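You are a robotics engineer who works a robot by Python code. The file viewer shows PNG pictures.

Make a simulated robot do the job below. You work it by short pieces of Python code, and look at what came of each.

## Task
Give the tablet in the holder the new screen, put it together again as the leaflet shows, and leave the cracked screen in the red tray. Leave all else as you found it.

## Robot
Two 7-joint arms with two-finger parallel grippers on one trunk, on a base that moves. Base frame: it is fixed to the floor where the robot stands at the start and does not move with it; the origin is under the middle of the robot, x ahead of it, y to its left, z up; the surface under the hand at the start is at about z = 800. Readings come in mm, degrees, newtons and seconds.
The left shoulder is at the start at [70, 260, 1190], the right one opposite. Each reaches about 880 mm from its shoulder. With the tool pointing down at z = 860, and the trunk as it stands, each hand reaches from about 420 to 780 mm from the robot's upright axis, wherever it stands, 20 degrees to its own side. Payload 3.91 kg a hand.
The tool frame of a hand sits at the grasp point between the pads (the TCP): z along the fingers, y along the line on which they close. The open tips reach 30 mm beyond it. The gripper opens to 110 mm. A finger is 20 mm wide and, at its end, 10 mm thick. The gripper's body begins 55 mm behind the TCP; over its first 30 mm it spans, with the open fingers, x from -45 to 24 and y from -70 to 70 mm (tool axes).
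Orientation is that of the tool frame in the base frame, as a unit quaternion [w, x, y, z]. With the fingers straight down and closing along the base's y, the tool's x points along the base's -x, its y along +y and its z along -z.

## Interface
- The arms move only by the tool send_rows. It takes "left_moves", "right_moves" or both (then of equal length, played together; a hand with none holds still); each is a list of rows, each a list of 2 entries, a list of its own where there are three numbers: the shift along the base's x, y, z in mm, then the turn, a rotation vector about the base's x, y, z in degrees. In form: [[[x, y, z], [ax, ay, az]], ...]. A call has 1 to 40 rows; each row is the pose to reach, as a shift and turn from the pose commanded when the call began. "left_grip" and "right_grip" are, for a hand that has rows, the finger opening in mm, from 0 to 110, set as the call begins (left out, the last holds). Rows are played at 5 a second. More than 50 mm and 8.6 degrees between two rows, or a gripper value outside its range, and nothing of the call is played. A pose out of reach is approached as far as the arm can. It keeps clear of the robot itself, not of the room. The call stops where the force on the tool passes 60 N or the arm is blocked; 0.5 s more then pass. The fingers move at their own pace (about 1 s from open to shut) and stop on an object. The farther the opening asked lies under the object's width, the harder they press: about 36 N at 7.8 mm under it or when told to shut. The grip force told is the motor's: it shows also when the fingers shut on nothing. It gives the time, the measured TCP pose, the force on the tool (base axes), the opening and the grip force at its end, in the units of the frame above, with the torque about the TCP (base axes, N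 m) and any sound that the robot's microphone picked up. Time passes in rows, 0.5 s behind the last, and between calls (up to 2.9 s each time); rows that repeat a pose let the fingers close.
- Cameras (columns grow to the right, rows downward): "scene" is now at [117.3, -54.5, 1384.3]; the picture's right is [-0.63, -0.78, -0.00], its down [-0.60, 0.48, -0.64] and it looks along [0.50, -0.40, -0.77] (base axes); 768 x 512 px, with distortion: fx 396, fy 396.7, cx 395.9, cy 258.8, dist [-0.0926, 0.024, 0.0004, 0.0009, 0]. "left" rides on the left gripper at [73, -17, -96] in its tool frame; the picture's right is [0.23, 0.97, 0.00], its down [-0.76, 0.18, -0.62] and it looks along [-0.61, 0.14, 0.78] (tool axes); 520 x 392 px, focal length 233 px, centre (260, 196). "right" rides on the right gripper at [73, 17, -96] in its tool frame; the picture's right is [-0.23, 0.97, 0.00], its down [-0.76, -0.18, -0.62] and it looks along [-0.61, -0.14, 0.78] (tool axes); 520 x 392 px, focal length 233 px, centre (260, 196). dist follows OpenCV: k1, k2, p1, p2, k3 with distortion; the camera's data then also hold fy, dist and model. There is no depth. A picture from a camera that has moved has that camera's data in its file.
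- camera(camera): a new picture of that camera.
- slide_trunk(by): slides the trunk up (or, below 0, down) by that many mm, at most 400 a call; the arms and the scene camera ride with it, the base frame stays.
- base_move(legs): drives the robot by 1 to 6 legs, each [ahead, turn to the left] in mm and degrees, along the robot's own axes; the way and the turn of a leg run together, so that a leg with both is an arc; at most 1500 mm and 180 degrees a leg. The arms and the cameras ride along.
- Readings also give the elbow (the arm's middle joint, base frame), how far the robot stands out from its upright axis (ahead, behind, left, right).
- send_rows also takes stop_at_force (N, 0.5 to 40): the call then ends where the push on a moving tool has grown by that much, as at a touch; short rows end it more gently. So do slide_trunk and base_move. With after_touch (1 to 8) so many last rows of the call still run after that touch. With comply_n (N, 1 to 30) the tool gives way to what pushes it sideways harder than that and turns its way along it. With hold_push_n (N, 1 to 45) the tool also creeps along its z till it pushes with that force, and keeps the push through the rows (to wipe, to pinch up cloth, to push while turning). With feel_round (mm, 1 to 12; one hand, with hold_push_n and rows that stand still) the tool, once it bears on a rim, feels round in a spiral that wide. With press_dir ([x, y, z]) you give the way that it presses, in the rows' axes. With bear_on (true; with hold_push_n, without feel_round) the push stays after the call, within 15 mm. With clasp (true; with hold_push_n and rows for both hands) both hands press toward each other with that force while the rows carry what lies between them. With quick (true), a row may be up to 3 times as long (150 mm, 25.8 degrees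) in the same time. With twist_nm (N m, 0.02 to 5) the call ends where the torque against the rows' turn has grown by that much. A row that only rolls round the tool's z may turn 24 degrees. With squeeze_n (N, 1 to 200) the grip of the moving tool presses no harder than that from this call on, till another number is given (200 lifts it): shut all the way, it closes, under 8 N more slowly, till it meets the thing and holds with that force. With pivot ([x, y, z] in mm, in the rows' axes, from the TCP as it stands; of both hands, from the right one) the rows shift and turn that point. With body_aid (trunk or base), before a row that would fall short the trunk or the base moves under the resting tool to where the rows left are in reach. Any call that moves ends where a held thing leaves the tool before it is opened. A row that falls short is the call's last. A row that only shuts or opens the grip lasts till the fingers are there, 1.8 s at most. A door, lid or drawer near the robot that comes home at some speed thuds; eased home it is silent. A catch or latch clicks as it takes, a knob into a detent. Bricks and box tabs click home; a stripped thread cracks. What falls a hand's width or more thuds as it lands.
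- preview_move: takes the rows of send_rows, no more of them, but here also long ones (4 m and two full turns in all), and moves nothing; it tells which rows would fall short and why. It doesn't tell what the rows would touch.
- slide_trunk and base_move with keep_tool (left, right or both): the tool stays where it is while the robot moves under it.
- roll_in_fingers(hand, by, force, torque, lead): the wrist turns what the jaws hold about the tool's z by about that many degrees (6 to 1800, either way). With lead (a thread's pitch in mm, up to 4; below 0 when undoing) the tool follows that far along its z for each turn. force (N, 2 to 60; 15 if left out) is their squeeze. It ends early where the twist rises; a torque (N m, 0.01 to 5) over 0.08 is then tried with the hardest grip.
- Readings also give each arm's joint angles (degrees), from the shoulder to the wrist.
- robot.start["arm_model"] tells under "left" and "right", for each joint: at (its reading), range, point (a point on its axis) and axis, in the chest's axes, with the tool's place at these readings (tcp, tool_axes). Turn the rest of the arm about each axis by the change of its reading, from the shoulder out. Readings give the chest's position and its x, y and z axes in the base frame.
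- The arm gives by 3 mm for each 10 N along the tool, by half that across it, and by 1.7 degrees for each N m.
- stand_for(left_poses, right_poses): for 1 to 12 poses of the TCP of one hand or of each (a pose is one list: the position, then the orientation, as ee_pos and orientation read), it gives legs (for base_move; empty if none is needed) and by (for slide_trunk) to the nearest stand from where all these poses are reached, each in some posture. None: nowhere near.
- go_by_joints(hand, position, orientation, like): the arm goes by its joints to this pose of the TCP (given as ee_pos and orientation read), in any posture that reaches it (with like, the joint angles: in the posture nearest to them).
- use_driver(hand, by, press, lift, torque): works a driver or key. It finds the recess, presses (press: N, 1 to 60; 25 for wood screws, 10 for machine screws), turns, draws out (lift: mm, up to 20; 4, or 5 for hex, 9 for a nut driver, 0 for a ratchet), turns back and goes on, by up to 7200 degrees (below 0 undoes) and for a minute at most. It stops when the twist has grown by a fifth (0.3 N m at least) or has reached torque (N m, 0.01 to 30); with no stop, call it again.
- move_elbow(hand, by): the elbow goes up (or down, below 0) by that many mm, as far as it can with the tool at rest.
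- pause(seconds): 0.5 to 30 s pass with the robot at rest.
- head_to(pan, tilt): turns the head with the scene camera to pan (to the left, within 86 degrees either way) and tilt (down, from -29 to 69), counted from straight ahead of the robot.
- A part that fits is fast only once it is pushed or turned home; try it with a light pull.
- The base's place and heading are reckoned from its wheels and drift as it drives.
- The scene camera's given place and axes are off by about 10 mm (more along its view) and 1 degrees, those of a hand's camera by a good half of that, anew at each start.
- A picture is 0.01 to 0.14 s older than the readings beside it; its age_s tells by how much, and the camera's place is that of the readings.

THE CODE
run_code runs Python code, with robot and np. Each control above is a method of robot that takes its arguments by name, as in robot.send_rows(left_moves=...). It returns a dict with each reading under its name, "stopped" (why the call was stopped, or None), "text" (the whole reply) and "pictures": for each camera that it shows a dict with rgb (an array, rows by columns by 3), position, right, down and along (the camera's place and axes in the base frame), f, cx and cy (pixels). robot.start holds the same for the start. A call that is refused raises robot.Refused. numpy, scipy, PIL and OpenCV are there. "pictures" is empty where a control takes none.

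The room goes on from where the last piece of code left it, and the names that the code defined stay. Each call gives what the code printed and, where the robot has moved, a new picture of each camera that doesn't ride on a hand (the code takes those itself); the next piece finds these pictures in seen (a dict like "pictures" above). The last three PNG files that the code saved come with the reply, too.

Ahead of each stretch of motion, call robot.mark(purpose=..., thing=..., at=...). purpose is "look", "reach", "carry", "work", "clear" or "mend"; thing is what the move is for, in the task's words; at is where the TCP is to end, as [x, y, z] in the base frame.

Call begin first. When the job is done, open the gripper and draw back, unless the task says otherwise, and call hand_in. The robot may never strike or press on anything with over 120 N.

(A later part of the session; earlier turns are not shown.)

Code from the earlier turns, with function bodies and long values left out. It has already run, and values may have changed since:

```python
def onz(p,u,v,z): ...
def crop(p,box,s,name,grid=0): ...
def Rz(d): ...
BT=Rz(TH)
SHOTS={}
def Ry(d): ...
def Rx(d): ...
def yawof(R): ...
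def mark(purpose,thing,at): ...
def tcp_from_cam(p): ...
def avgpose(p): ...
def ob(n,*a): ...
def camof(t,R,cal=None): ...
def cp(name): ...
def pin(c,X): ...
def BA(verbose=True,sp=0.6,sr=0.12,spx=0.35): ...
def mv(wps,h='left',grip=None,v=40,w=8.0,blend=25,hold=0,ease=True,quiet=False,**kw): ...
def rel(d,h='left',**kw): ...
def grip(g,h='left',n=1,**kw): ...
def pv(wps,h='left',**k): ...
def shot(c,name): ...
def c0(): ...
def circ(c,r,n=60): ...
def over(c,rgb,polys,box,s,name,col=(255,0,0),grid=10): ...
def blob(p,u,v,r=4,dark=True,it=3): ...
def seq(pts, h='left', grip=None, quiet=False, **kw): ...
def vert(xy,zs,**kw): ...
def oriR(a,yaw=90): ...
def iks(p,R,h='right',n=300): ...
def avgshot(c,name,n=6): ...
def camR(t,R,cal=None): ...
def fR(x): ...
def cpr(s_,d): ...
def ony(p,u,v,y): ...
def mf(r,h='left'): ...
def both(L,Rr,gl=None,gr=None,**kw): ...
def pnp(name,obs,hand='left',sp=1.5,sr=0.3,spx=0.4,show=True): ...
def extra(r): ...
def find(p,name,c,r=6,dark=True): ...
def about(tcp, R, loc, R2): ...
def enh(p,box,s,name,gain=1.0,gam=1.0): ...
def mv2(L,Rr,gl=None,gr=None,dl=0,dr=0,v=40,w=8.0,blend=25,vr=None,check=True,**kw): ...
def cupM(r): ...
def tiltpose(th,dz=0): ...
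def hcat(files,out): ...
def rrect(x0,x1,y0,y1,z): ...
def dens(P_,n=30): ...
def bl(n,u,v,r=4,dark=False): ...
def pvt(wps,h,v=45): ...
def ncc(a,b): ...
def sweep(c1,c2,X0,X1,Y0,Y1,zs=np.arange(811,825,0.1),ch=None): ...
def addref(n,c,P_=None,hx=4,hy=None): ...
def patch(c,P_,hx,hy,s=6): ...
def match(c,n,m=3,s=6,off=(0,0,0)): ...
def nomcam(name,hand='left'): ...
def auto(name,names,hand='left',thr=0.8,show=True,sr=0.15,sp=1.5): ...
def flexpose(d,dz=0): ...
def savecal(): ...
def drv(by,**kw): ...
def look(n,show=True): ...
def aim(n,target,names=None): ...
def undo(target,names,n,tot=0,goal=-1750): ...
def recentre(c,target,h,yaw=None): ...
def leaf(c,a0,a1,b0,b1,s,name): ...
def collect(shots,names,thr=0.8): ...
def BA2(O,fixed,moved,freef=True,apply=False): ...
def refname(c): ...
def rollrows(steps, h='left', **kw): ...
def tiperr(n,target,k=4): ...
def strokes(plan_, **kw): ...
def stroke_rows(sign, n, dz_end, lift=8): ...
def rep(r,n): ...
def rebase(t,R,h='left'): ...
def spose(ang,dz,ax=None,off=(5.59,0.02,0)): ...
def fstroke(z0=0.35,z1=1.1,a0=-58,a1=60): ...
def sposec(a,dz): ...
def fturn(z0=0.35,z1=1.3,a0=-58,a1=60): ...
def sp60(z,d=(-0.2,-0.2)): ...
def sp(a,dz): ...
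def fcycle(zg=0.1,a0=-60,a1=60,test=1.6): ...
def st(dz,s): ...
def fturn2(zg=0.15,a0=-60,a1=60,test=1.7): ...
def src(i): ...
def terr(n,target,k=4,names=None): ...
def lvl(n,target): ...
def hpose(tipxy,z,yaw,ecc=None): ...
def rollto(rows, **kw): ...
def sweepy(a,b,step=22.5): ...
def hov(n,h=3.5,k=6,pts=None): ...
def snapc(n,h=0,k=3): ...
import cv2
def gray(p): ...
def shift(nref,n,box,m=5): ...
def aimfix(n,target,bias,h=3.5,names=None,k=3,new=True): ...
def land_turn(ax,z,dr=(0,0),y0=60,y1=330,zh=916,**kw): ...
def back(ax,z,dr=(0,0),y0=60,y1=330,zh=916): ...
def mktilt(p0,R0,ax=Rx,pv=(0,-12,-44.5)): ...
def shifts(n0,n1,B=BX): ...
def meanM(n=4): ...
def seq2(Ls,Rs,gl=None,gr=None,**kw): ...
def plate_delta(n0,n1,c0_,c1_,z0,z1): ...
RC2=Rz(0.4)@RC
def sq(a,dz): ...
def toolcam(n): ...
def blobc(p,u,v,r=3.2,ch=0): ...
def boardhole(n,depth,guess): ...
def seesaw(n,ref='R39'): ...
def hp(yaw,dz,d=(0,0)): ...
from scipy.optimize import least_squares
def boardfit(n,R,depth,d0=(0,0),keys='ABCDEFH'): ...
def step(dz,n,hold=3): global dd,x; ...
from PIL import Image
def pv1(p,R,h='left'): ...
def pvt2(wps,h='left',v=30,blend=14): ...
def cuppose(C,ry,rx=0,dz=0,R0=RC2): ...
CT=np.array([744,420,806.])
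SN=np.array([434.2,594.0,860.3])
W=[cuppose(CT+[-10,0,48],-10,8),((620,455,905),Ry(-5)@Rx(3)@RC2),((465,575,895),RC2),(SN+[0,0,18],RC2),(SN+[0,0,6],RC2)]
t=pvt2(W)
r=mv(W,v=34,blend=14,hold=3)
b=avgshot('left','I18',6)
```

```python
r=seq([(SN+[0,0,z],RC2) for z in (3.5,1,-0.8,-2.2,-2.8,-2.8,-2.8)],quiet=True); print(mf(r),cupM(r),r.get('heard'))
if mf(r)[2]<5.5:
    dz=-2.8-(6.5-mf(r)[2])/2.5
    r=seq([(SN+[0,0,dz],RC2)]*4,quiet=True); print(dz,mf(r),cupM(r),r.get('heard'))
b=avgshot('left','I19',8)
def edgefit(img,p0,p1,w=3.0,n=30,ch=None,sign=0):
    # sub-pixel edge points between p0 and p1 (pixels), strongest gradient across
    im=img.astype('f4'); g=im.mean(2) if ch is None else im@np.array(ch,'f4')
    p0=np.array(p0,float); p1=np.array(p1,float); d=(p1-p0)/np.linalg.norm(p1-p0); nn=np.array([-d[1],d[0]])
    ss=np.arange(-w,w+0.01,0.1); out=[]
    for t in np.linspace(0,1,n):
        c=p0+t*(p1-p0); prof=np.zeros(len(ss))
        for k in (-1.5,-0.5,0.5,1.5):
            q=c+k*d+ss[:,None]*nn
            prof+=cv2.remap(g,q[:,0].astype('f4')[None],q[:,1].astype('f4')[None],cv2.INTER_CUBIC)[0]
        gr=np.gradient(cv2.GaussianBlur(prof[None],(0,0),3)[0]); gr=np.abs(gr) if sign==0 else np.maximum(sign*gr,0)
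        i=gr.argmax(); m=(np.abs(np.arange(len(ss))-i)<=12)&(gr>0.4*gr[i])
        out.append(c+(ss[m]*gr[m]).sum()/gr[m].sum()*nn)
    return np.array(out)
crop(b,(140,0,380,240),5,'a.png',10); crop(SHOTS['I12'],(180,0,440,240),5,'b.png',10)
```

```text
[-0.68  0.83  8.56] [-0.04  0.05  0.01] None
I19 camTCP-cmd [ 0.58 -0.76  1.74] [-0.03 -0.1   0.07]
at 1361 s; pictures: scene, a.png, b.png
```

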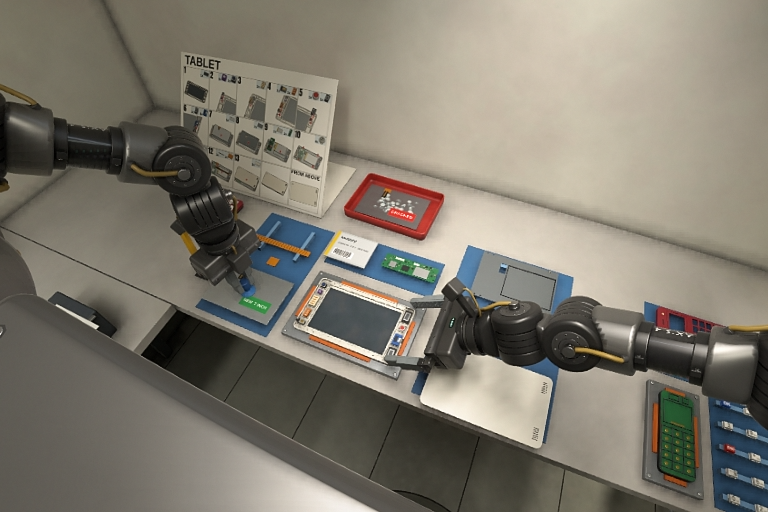

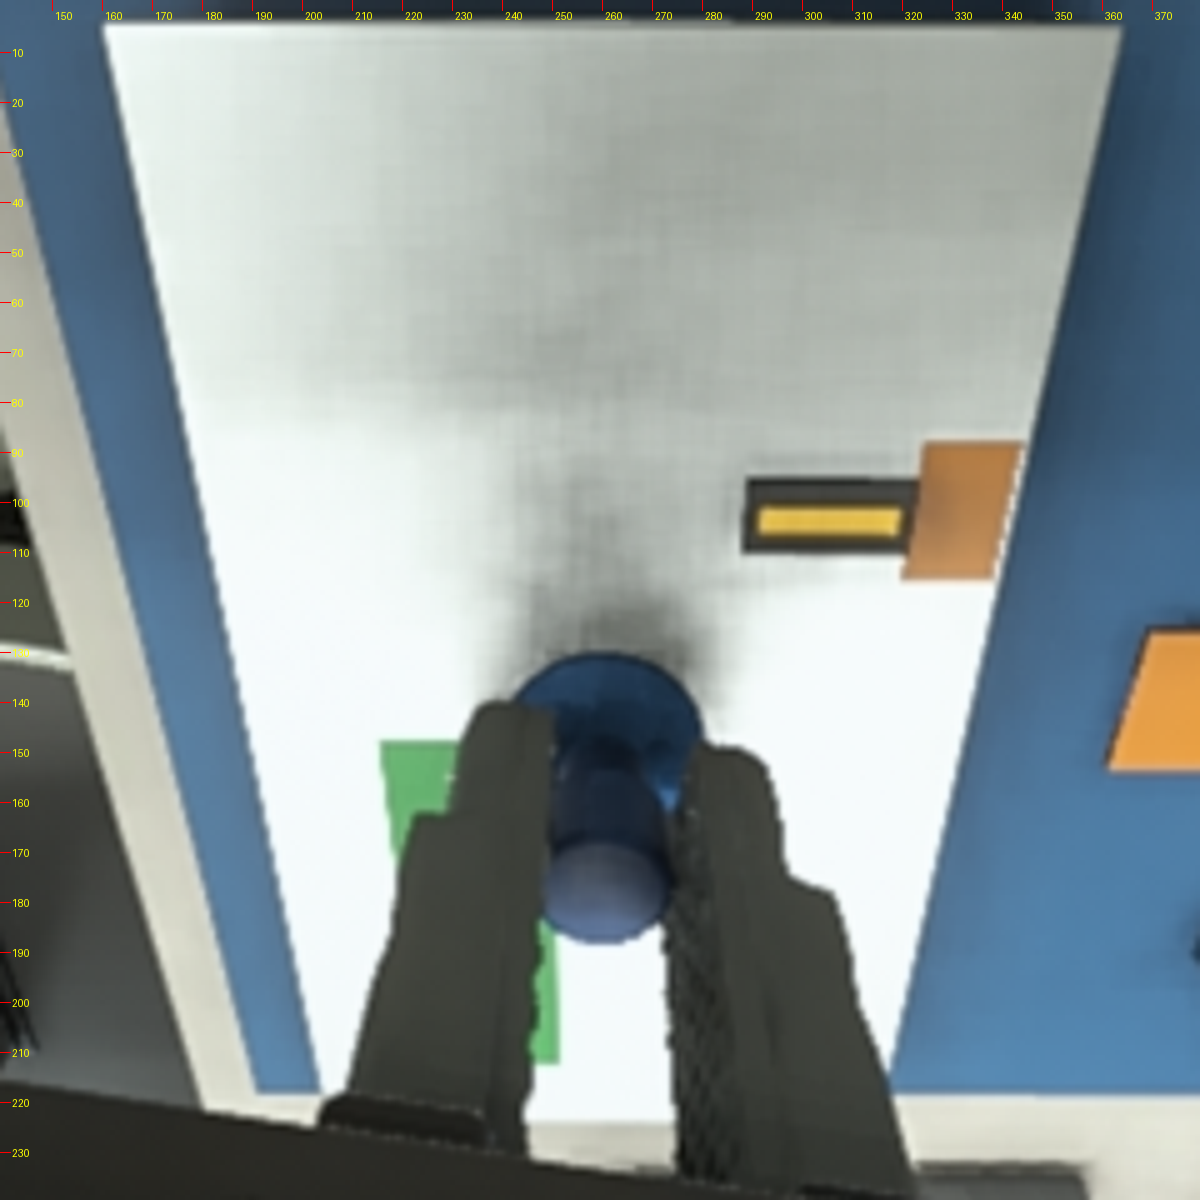

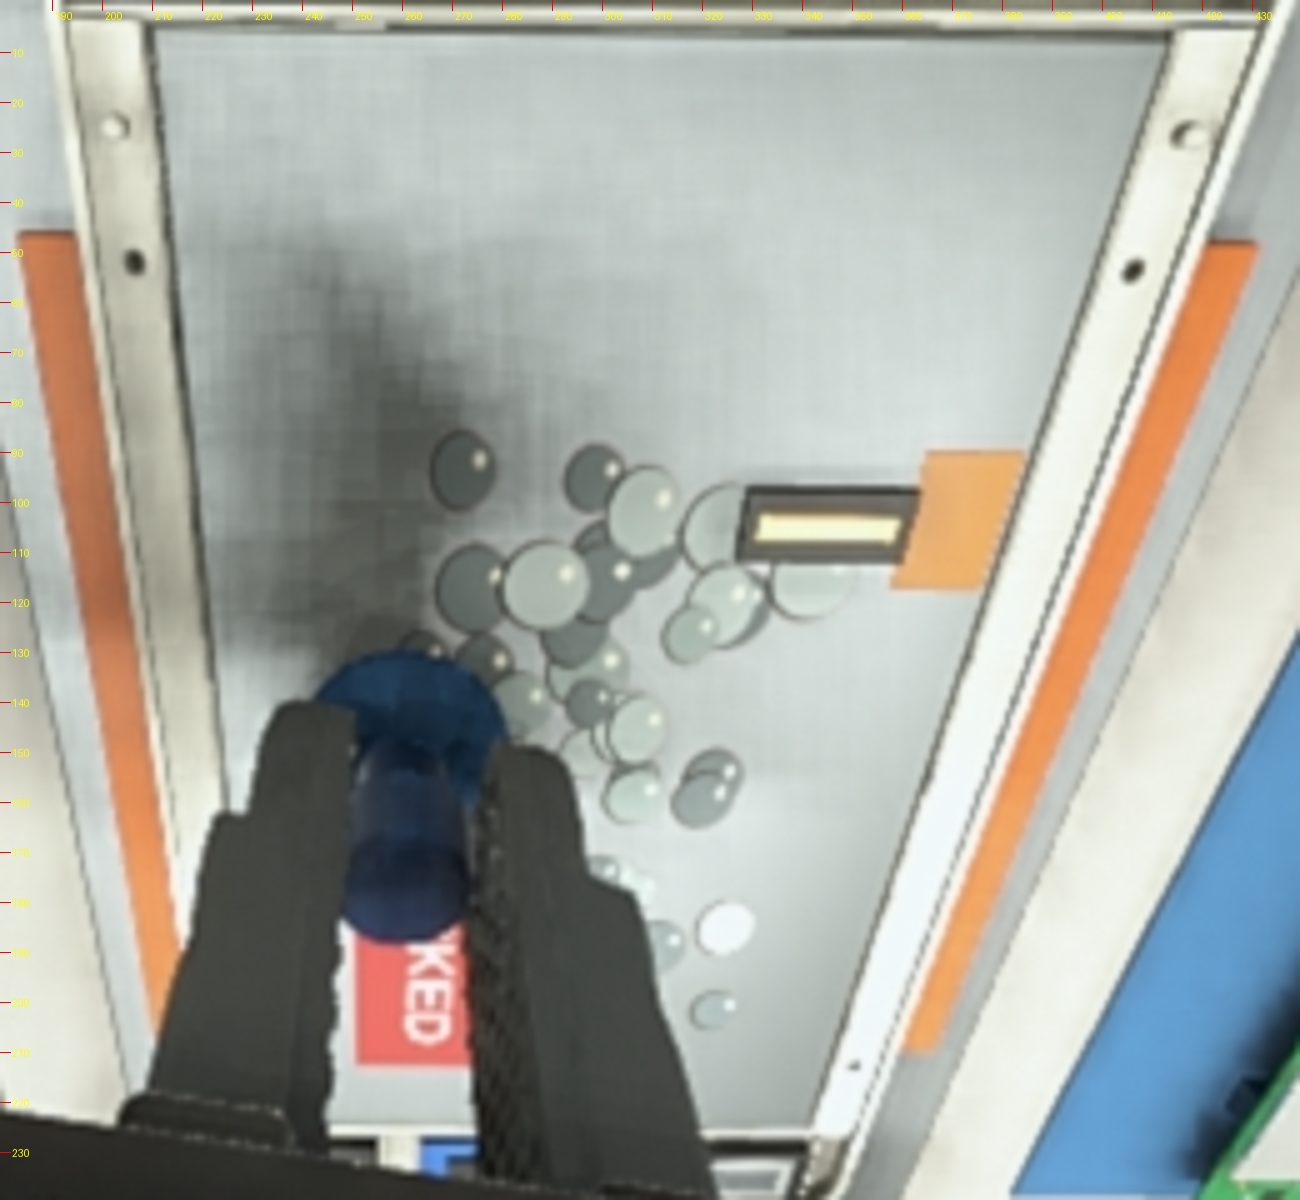

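```python
cV=camof(np.array([0,0,45.5]),RC2)
def P2(uvs,z=0,c=None): return np.array([onz(c or cV,u,v,z)[:2] for u,v in uvs])
def lineX(P): # X as function of Y
    k=np.polyfit(P[:,1],P[:,0],1); return np.round([k[1],-np.degrees(k[0]),np.std(P[:,0]-np.polyval(k,P[:,1]))],2)
def lineY(P,x0=0):
    k=np.polyfit(P[:,0]-x0,P[:,1],1); return np.round([k[1],np.degrees(k[0]),np.std(P[:,1]-np.polyval(k,P[:,0]-x0))],2)
im=SHOTS['I19']['rgb']
print('new near',lineX(P2(edgefit(im,(161,10),(202,214)))),'far',lineX(P2(edgefit(im,(362,10),(318,208)))),'left',lineY(P2(edgefit(im,(166,4),(358,4.5)))),'right',lineY(P2(edgefit(im,(247,223.5),(271,223.5),w=2.5,n=10))))
im=SHOTS['I12']['rgb']
def darkline(img,p0,p1,w=2.5,n=30,sgn=1):
    g=img.astype('f4').mean(2); p0=np.array(p0,float); p1=np.array(p1,float); d=(p1-p0)/np.linalg.norm(p1-p0); nn=np.array([-d[1],d[0]])
    ss=np.arange(-w,w+0.01,0.1); out=[]
    for t in np.linspace(0,1,n):
        c=p0+t*(p1-p0); prof=np.zeros(len(ss))
        for k in (-1.5,-0.5,0.5,1.5):
            q=c+k*d+ss[:,None]*nn; prof+=cv2.remap(g,q[:,0].astype('f4')[None],q[:,1].astype('f4')[None],cv2.INTER_CUBIC)[0]
        prof=sgn*prof; bg=np.linspace(prof[:3].mean(),prof[-3:].mean(),len(ss)); dk=np.maximum(bg-prof,0); i=dk.argmax(); m=dk>0.4*dk[i]
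        out.append(c+(ss[m]*dk[m]).sum()/(dk[m].sum()+1e-9)*nn)
    return np.array(out)
print('old gaps near',lineX(P2(darkline(im,(209.8,10),(223.8,152)))),'far',lineX(P2(darkline(im,(411.6,10),(342,220)))),'left',lineY(P2(darkline(im,(215,5),(408,6.5))),25))
im=SHOTS['I14']['rgb']
print('old in air near',lineX(P2(edgefit(im,(210.7,10),(224.5,155)))),'far',lineX(P2(edgefit(im,(411.6,10),(342,220)))),'left',lineY(P2(edgefit(im,(215,5),(408,6.5))),25))
```

```text
new near [-50.51  -0.41   0.03] far [50.16 -0.44  0.06] left [77.32 -0.35  0.16] right [-78.26  -0.39   0.04]
old gaps near [-26.57  -0.65   0.1 ] far [74.67 -0.77  0.09] left [76.68 -0.59  0.07]
old in air near [-26.09  -0.51   0.04] far [74.17 -0.9   0.05] left [76.64 -0.65  0.21]
at 1361 s; pictures: none, as the robot has not moved
```

```python
RS=Rz(-0.28)@RC2
SI=np.array([457.7,368.7,861.9])
mark('carry','new screen',SI)
W=[(SN+[0,0,6],RC2),(SN+[0,-4,30],RC2),(SI+[-3,30,30],RS),(SI+[0,0,20],RS),(SI+[0,0,7.5],RS)]
print(pvt2(W))
r=mv(W,v=24,blend=10,hold=3)
b=avgshot('left','I20',8); crop(b,(130,0,390,240),5,'a.png',10)
p=avgshot('right','R57',8); enh(p,(160,0,370,220),5,'b.png',1.2,0.8)
```

```text
9 every row is in reach
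t=1364.7 left T=[457.75 367.84 869.3 ] yaw=257.1 z=[0.002, -0.0, -1.0] F=[-0.04  0.31 -0.6 ] M=[0.01, 0.02, 0.0] w=16.4 gf=35.9 q=[84.3, 36.6, -117.8, 114.0, -62.7, -16.6, 64.0] stop=None
   left joints allow a turn about the tool's z of: [240.0, -110.0]
   meas-cmd [ 0.05 -0.86 -0.1 ] [-0.02 -0.11 -0.02]
I20 camTCP-cmd [-0.6  -1.95 -2.39] [-0.09 -0.05 -0.09]
at 1365 s; pictures: scene, a.png, b.png
```

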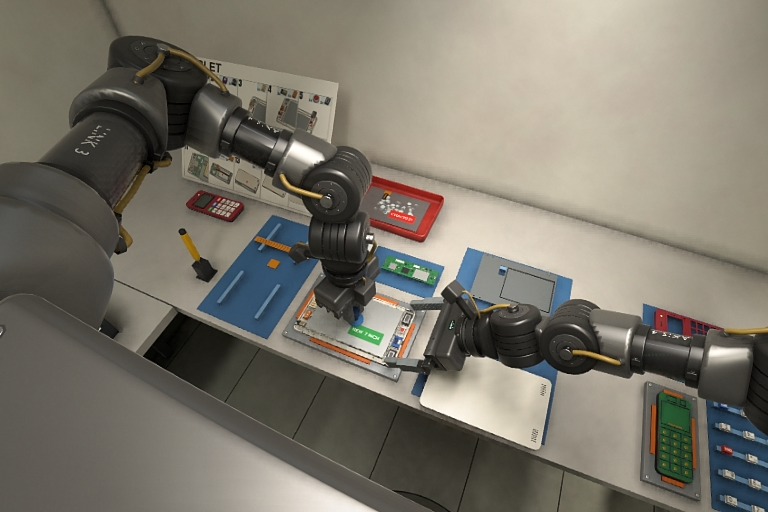

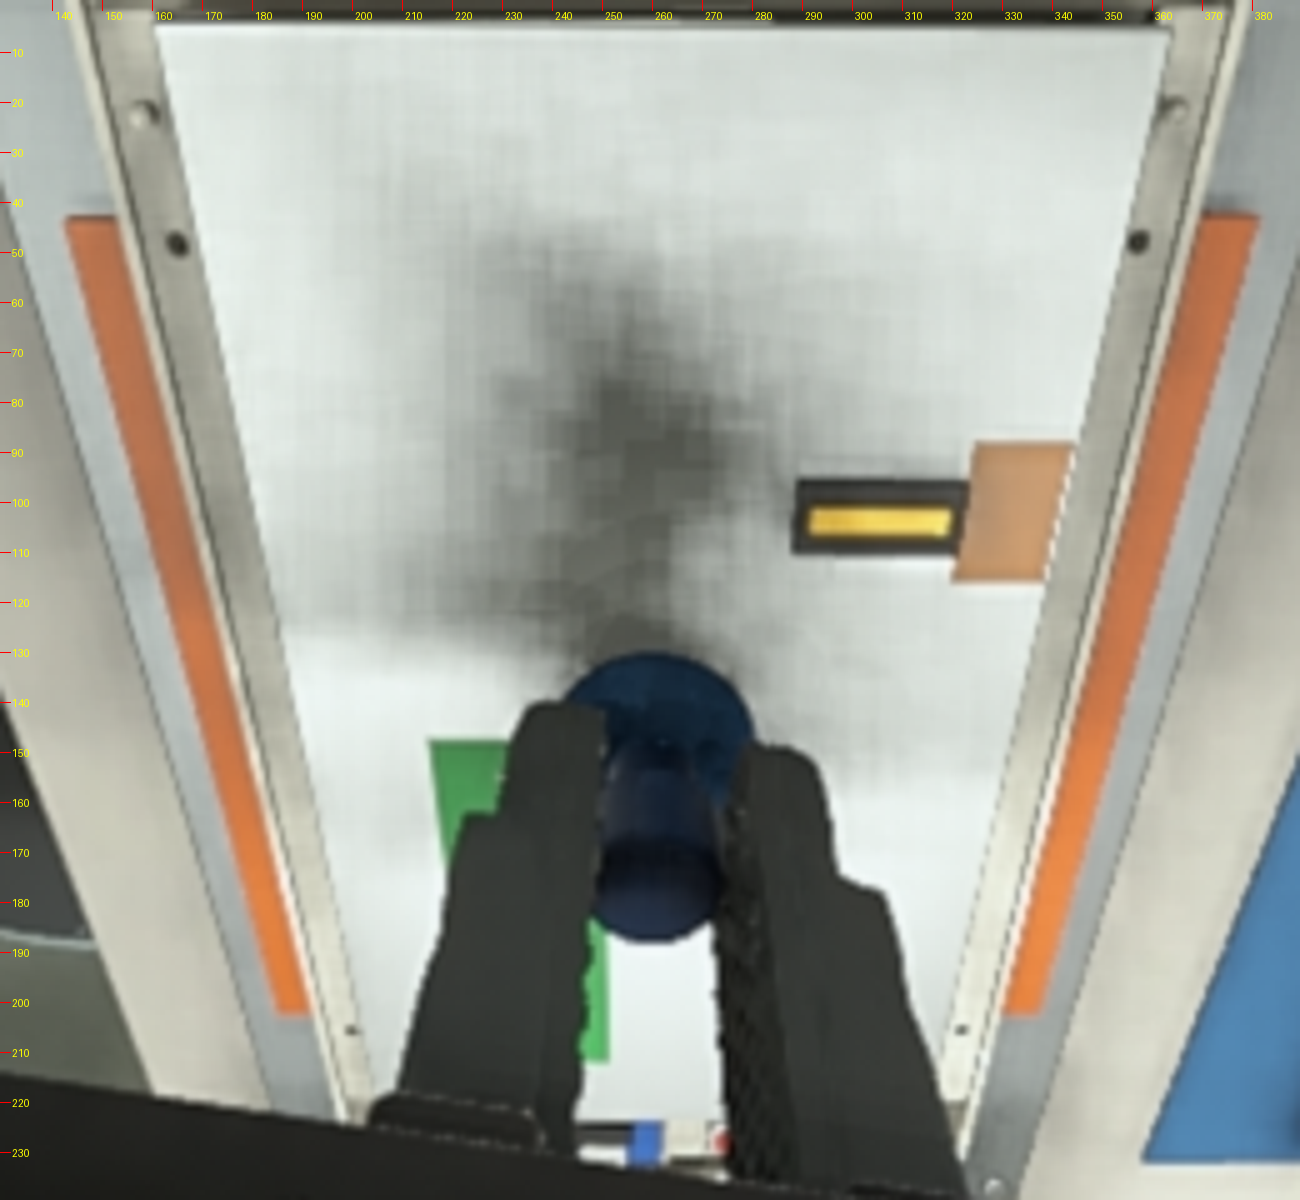

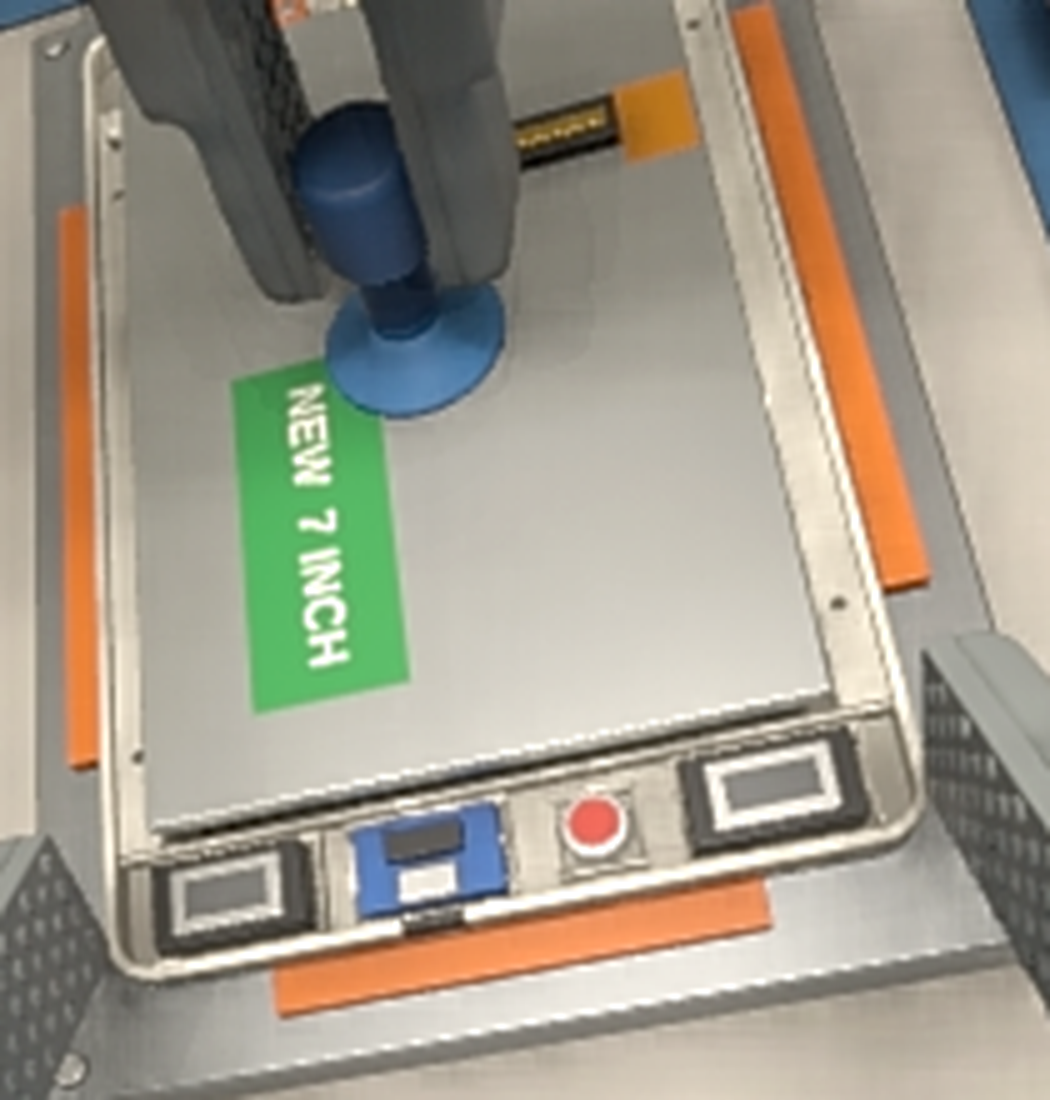

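```python
def darkblob(img,u,v,r=3.0):
    I=img.astype(float).mean(2)
    for _ in range(4):
        ys,xs=np.mgrid[int(v)-6:int(v)+8,int(u)-6:int(u)+8]; m=(xs-u)**2+(ys-v)**2<=r*r; W=I[ys,xs]; hi=np.percentile(W[m],55); w=np.clip(hi-W,0,None)*m
        u,v=(w*xs).sum()/w.sum(),(w*ys).sum()/w.sum()
    return np.array([u,v])
im=SHOTS['I12']['rgb']
h12=[darkblob(im,206,51.4,3.5),darkblob(im,405.7,53.2,3.5),darkblob(im,349.8,212.3,2.2)]
H12=P2(h12,0.3); print(H12, np.linalg.norm(H12[0]-H12[1]),np.linalg.norm(H12[2]-H12[1]))
def holesfit(name,guess,L=None):
    im=SHOTS[name]['rgb']; hs=[darkblob(im,u,v,r) for (u,v),r in zip(guess,(3.4,3.4,2.0,2.0))]
    W_=np.linalg.norm(H12[0]-H12[1]); L_=np.linalg.norm(H12[2]-H12[1])
    M=np.array([[-W_/2,L_/2],[W_/2,L_/2],[W_/2,-L_/2],[-W_/2,-L_/2]])[:len(hs)]
    def f(x):
        P=np.c_[M@Rz(x[3])[:2,:2].T+x[:2],np.full(len(M),x[2])]
        return np.concatenate([pin(cV,p)-h for p,h in zip(P,hs)])
    s=least_squares(f,[0,0,-3,0]); return s.x,s.fun,hs
x12,res,_=holesfit('I12',[(206,51.4),(405.7,53.2),(349.8,212.3)]); print('I12 holes centre',x12,res)
x20,res,hs=holesfit('I20',[(164.6,47.8),(356.6,47.4),(321.5,205),(199.3,205)]); print('I20',x20,res,hs)
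im=SHOTS['I20']['rgb']
print('new near',lineX(P2(edgefit(im,(161,10),(202,214),w=2,sign=-1))),'far',lineX(P2(edgefit(im,(362,10),(318,208),w=2,sign=1))),'left',lineY(P2(edgefit(im,(166,4),(358,4.5),w=2.5))),'right',lineY(P2(edgefit(im,(247,223.5),(260,223.5),w=2.5,n=10))))
```

```text
[[-29.92  57.13]
 [ 79.53  56.08]
 [ 78.26 -63.87]] 109.450605349668 119.95606865529498
I12 holes centre [24.21 -3.38  0.28 -0.57] [-0.01 -0.04 -0.04  0.04  0.08  0.  ]
I20 [-0.04 -2.1  -7.2   0.02] [-0.03  0.08  0.05  0.04  0.13 -0.07 -0.16 -0.11] [array([165.07,  48.47]), array([357.21,  47.95]), array([321.9 , 205.52]), array([199.92, 205.62])]
new near [-50.12  -0.28   0.11] far [49.6  -0.88  0.16] left [77.22 -0.48  0.21] right [-77.86   1.47   0.05]
at 1365 s; pictures: none, as the robot has not moved
```

```python
RS=Rz(0.12)@RC2
SI=SI+[0,0.6,0]
r=seq([(SI+[0,0,z],RS) for z in (6.2,5,4.4,4.4,4.4)],quiet=True); print(mf(r))
b=avgshot('left','I21',8)
def predh(x):
    W_=109.45; L_=119.96
    M=np.array([[-W_/2,L_/2],[W_/2,L_/2],[W_/2,-L_/2],[-W_/2,-L_/2]])
    return [pin(cV,p) for p in np.c_[M@Rz(x[3])[:2,:2].T+x[:2],np.full(4,x[2])]]
x,res,hs=holesfit('I21',predh([-0.04,-2.6,-4.2,-0.35])); print(x,res)
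crop(b,(130,0,390,240),5,'a.png',10)
```

```text
[-0.2   0.14 -0.59]
I21 camTCP-cmd [-0.27 -1.65 -0.84] [-0.05 -0.13  0.08]
[-0.5  -2.55 -4.51 -0.53] [-0.09  0.01  0.03  0.14  0.2  -0.14 -0.1  -0.09]
at 1366 s; pictures: scene, a.png
```

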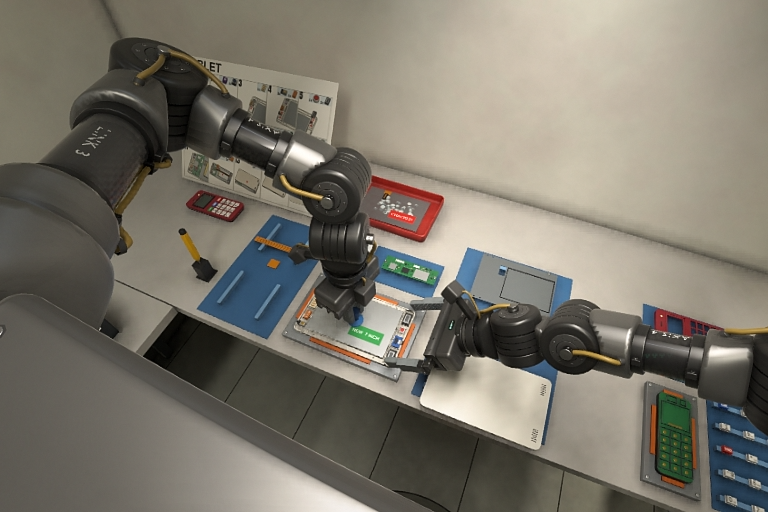

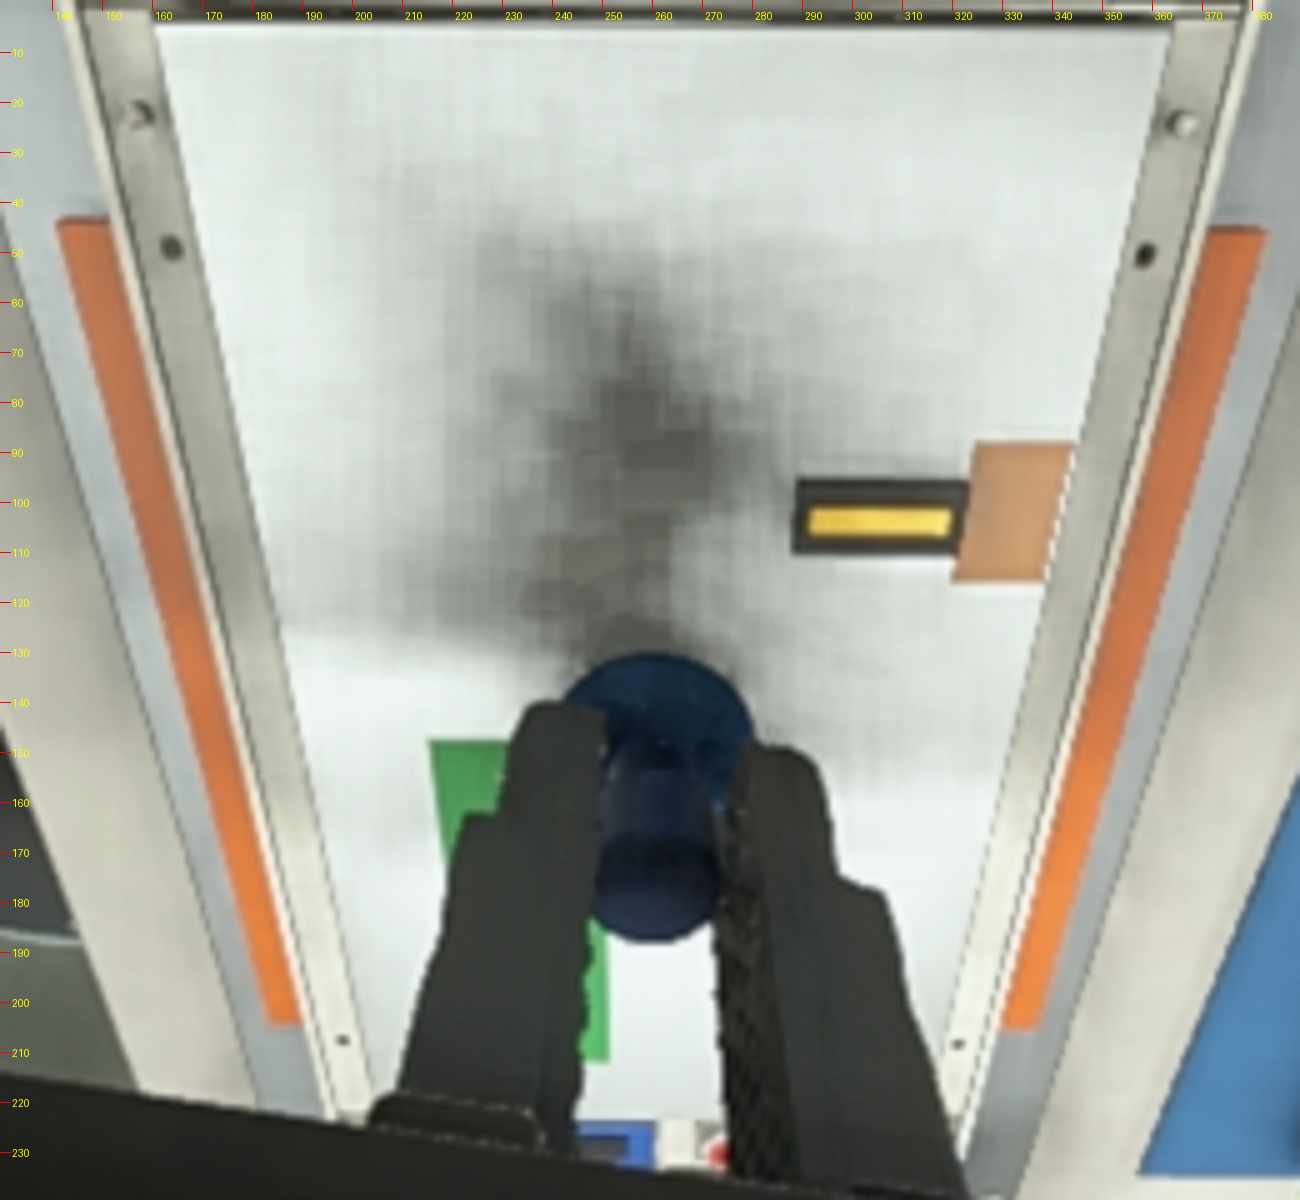

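```python
SI=SI+[-0.45,0,0]
r=seq([(SI+[0,0,z],RS) for z in (4.0,3.4,2.8,2.2,1.8,1.8,1.8,1.8)],quiet=True); print(mf(r),cupM(r),r.get('heard'))
b=avgshot('left','I22',8)
x,res,hs=holesfit('I22',predh([-0.2,-2.6,-2,-0.5])); print(x,res)
crop(b,(130,0,390,240),5,'a.png',10)
p=avgshot('right','R58',8); enh(p,(160,0,370,220),5,'b.png',1.2,0.8)
```

```text
[-0.14  0.05 -0.85] [-0.01 -0.04 -0.01] None
I22 camTCP-cmd [ 1.77 -1.89 -2.23] [-0.05 -0.11  0.03]
[ 0.13 -2.51 -1.93 -0.5 ] [-0.12  0.01  0.07  0.14  0.12 -0.17 -0.04 -0.07]
at 1367 s; pictures: scene, a.png, b.png
```

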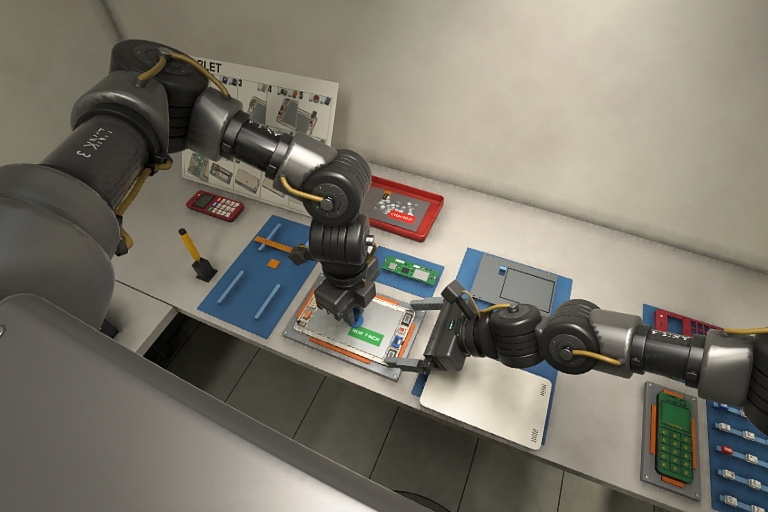

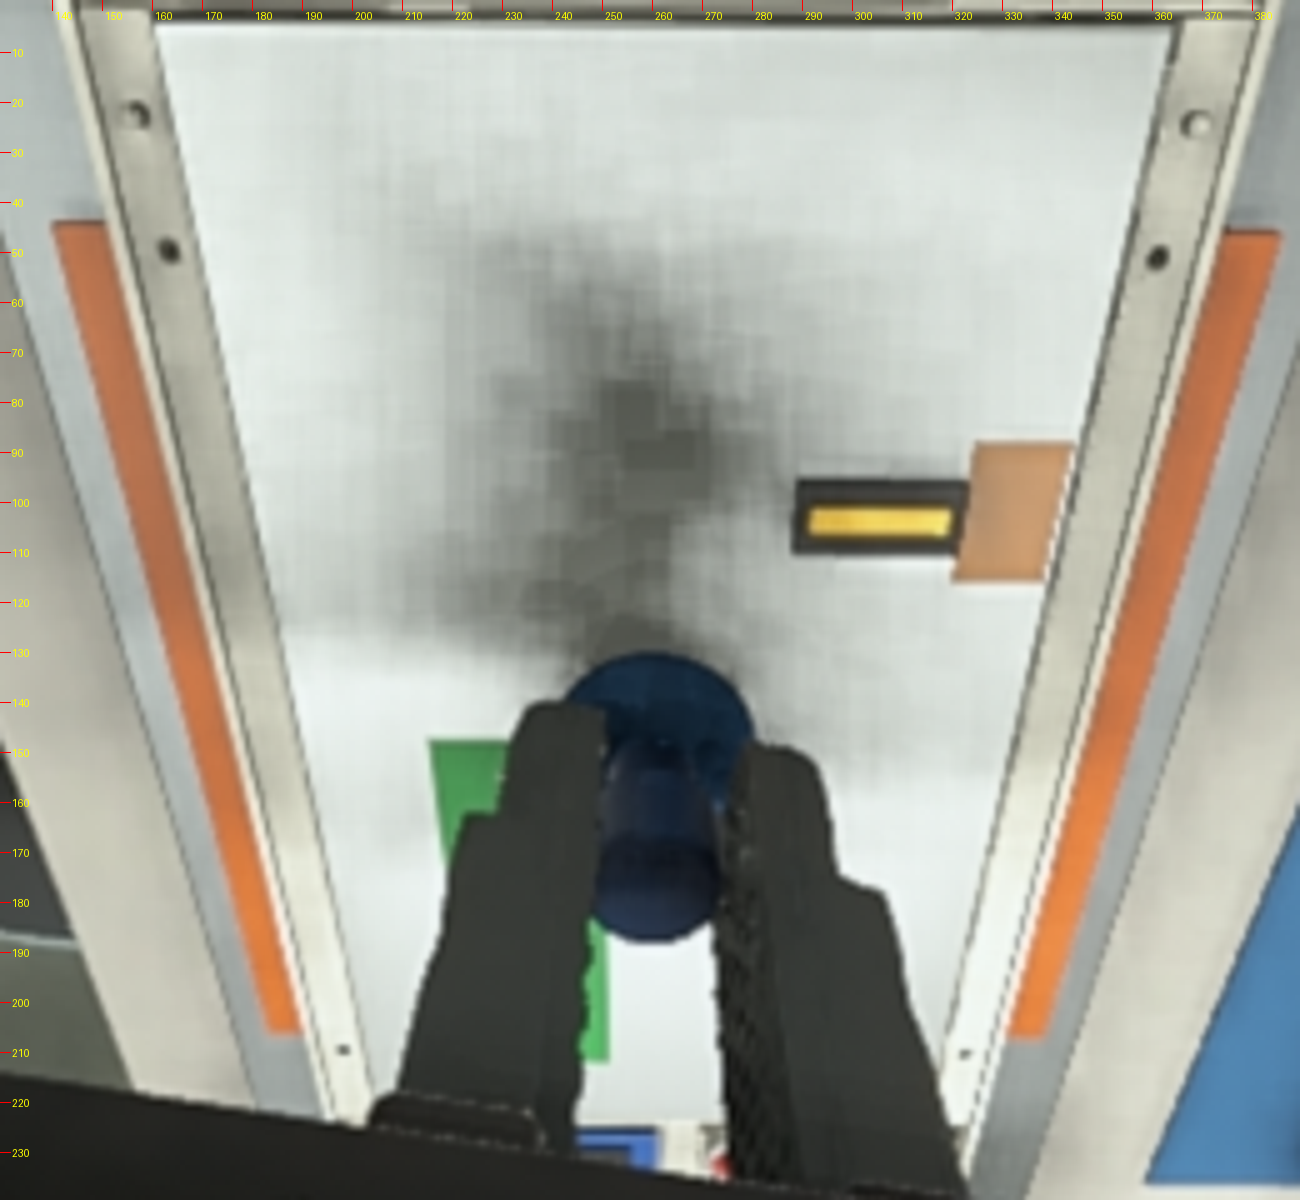

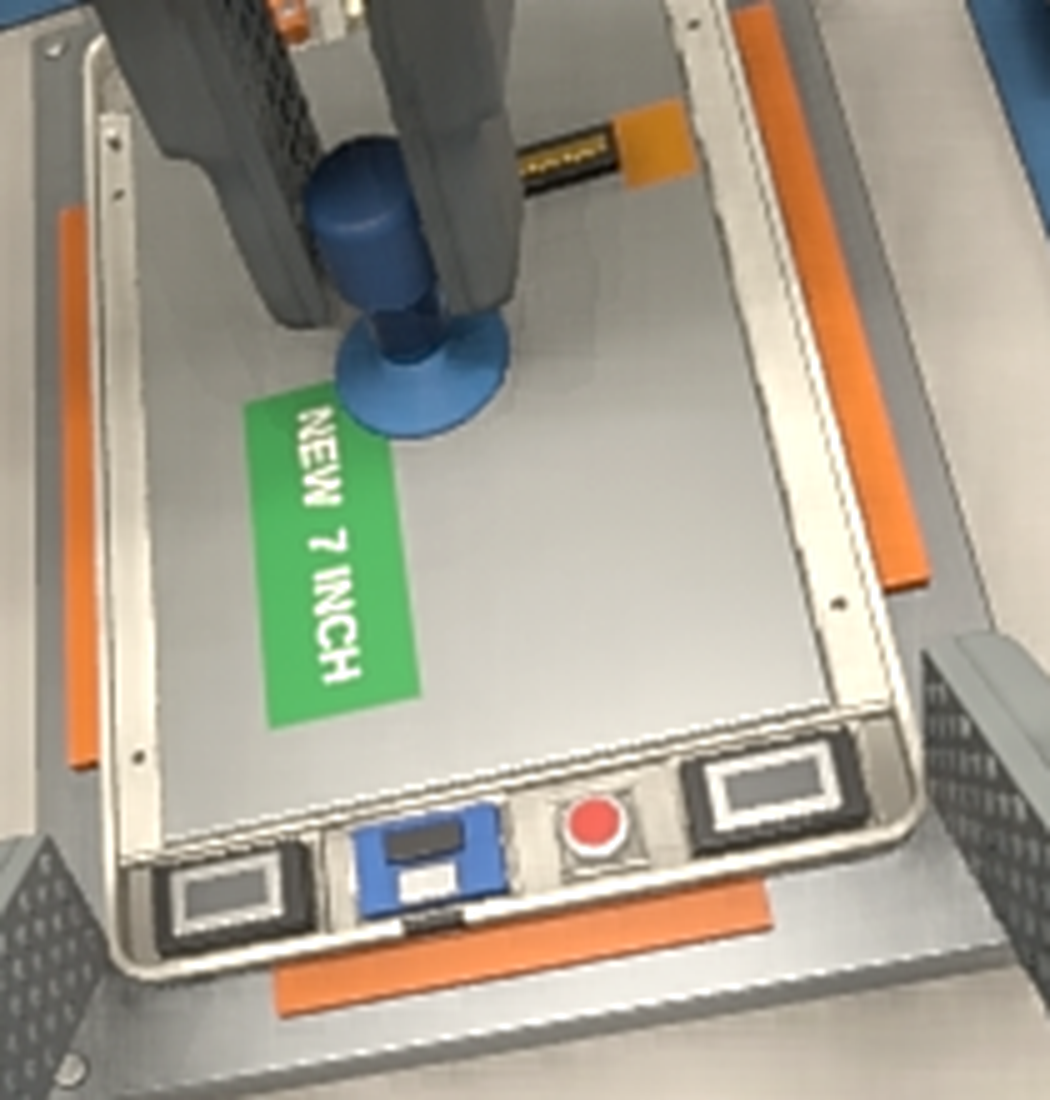

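```python
SI=SI+[0.15,0,0]
r=seq([(SI+[0,0,z],RS) for z in (1.0,0.2,-0.7,-1.6,-2.4,-2.8,-2.8,-2.8)],quiet=True); print(mf(r),cupM(r),r.get('heard'))
b=avgshot('left','I23',8)
x,res,hs=holesfit('I23',predh([0,-2.6,0.3,-0.5])); print(x,res)
crop(b,(130,0,390,240),5,'a.png',10)
p=avgshot('right','R59',8)
enh(SHOTS['R53b'],(160,0,370,220),4,'t1.png',1.2,0.8); enh(p,(160,0,370,220),4,'t2.png',1.2,0.8); hcat(['t1.png','t2.png'],'b.png')
```

```text
[-0.3   0.53  6.02] [-0.   -0.02  0.  ] None
I23 camTCP-cmd [ 0.34 -1.79  1.41] [-0.08 -0.13  0.02]
[-0.35 -2.52  0.15 -0.49] [-0.01  0.05 -0.06 -0.01  0.19  0.2  -0.09 -0.26]
at 1369 s; pictures: scene, a.png, b.png
```

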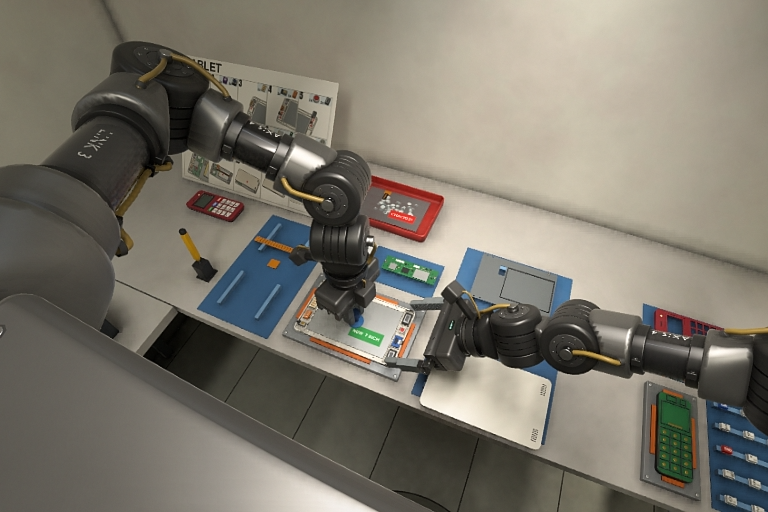

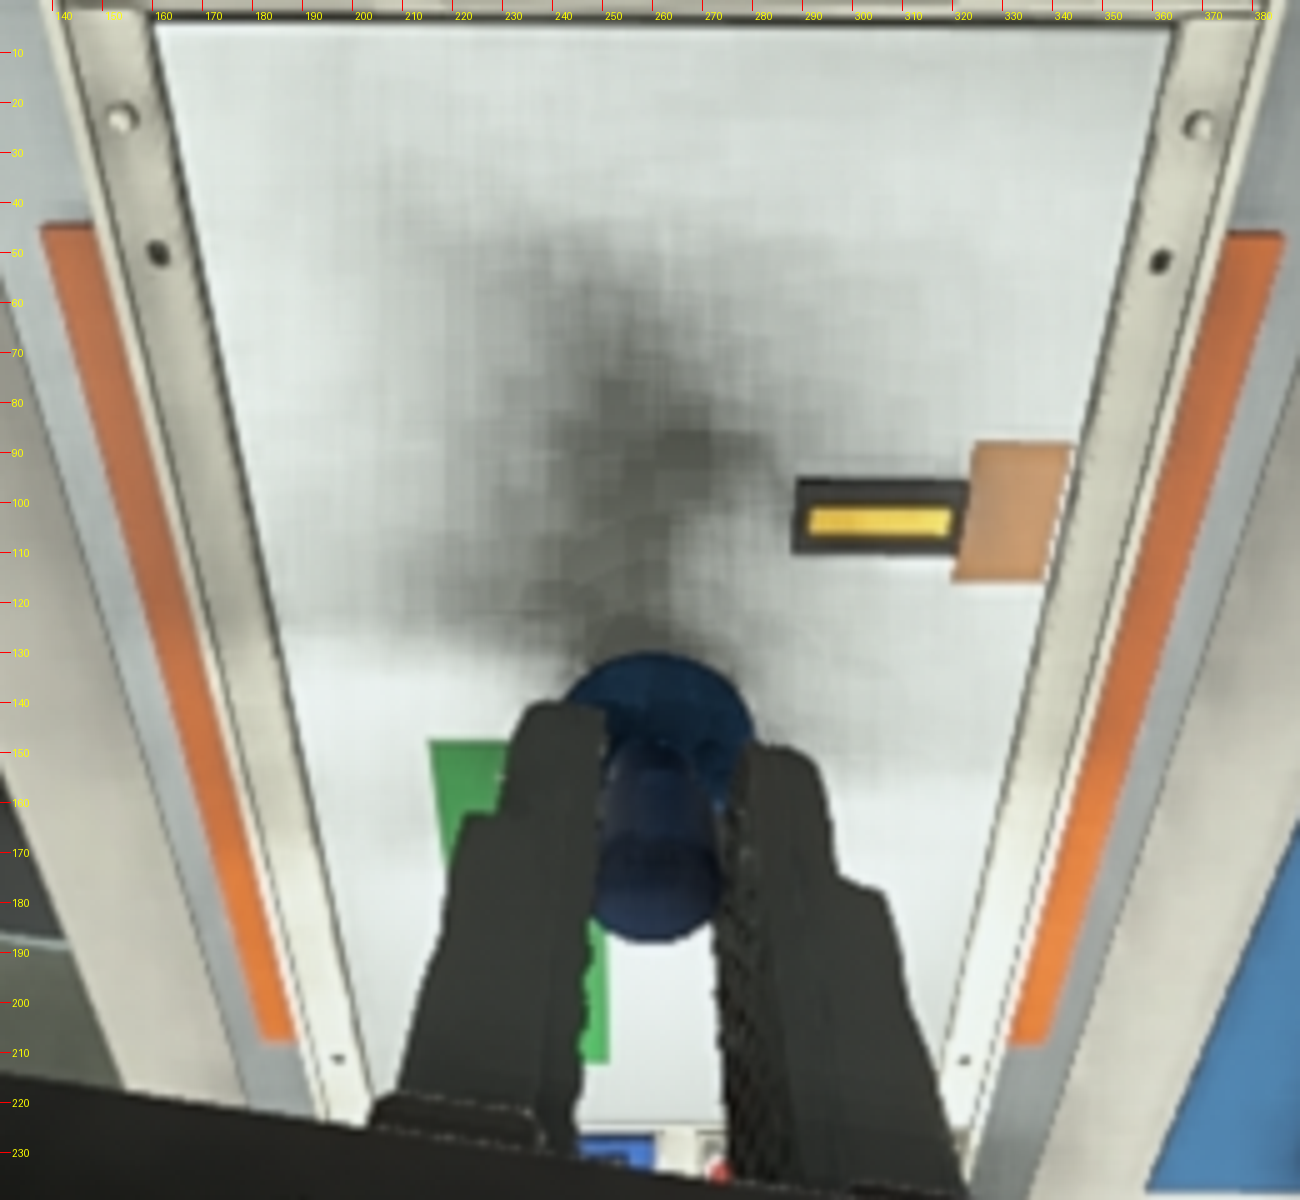

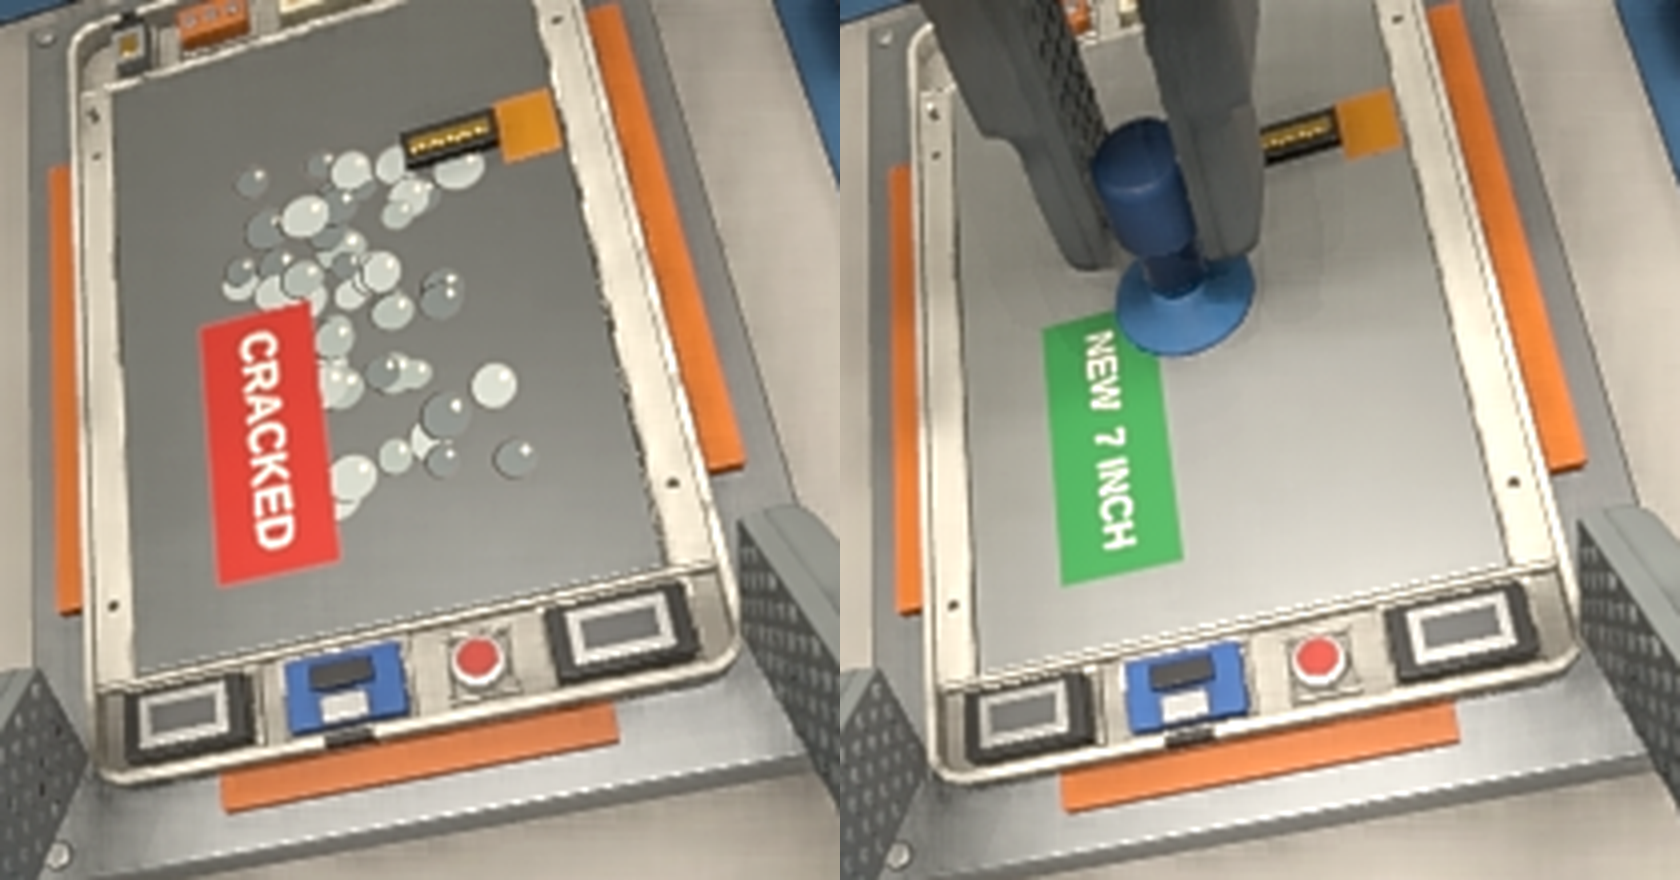

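```python
tp=mktilt(SI+[0,0,-2.8],RS,pv=(0,3.7,-44.5))
print(pvt2([tp(-7),tp(-14),tp(-14,12)]))
mark('work','suction cup',tp(-14)[0])
r=seq([tp(t) for t in (-1,-3,-5.5,-8,-10,-12,-14,-14,-14)],quiet=True); print(mf(r),cupM(r),r.get('heard'))
mark('clear','new screen',tp(-14,14)[0])
r=seq([tp(-14,z) for z in (1.2,2.6,2.6,2.6)],quiet=True); print(mf(r),cupM(r),r.get('heard'))
p=avgshot('right','R60',6)
enh(SHOTS['R59'],(160,0,370,220),4,'t1.png',1.2,0.8); enh(p,(160,0,370,220),4,'t2.png',1.2,0.8); hcat(['t1.png','t2.png'],'b.png')
```

```text
3 every row is in reach
[-1.03 -0.62  6.31] [0.13 0.04 0.01] None
[ 0.51 -0.12  1.18] [0.01 0.01 0.01] None
at 1372 s; pictures: scene, b.png
```

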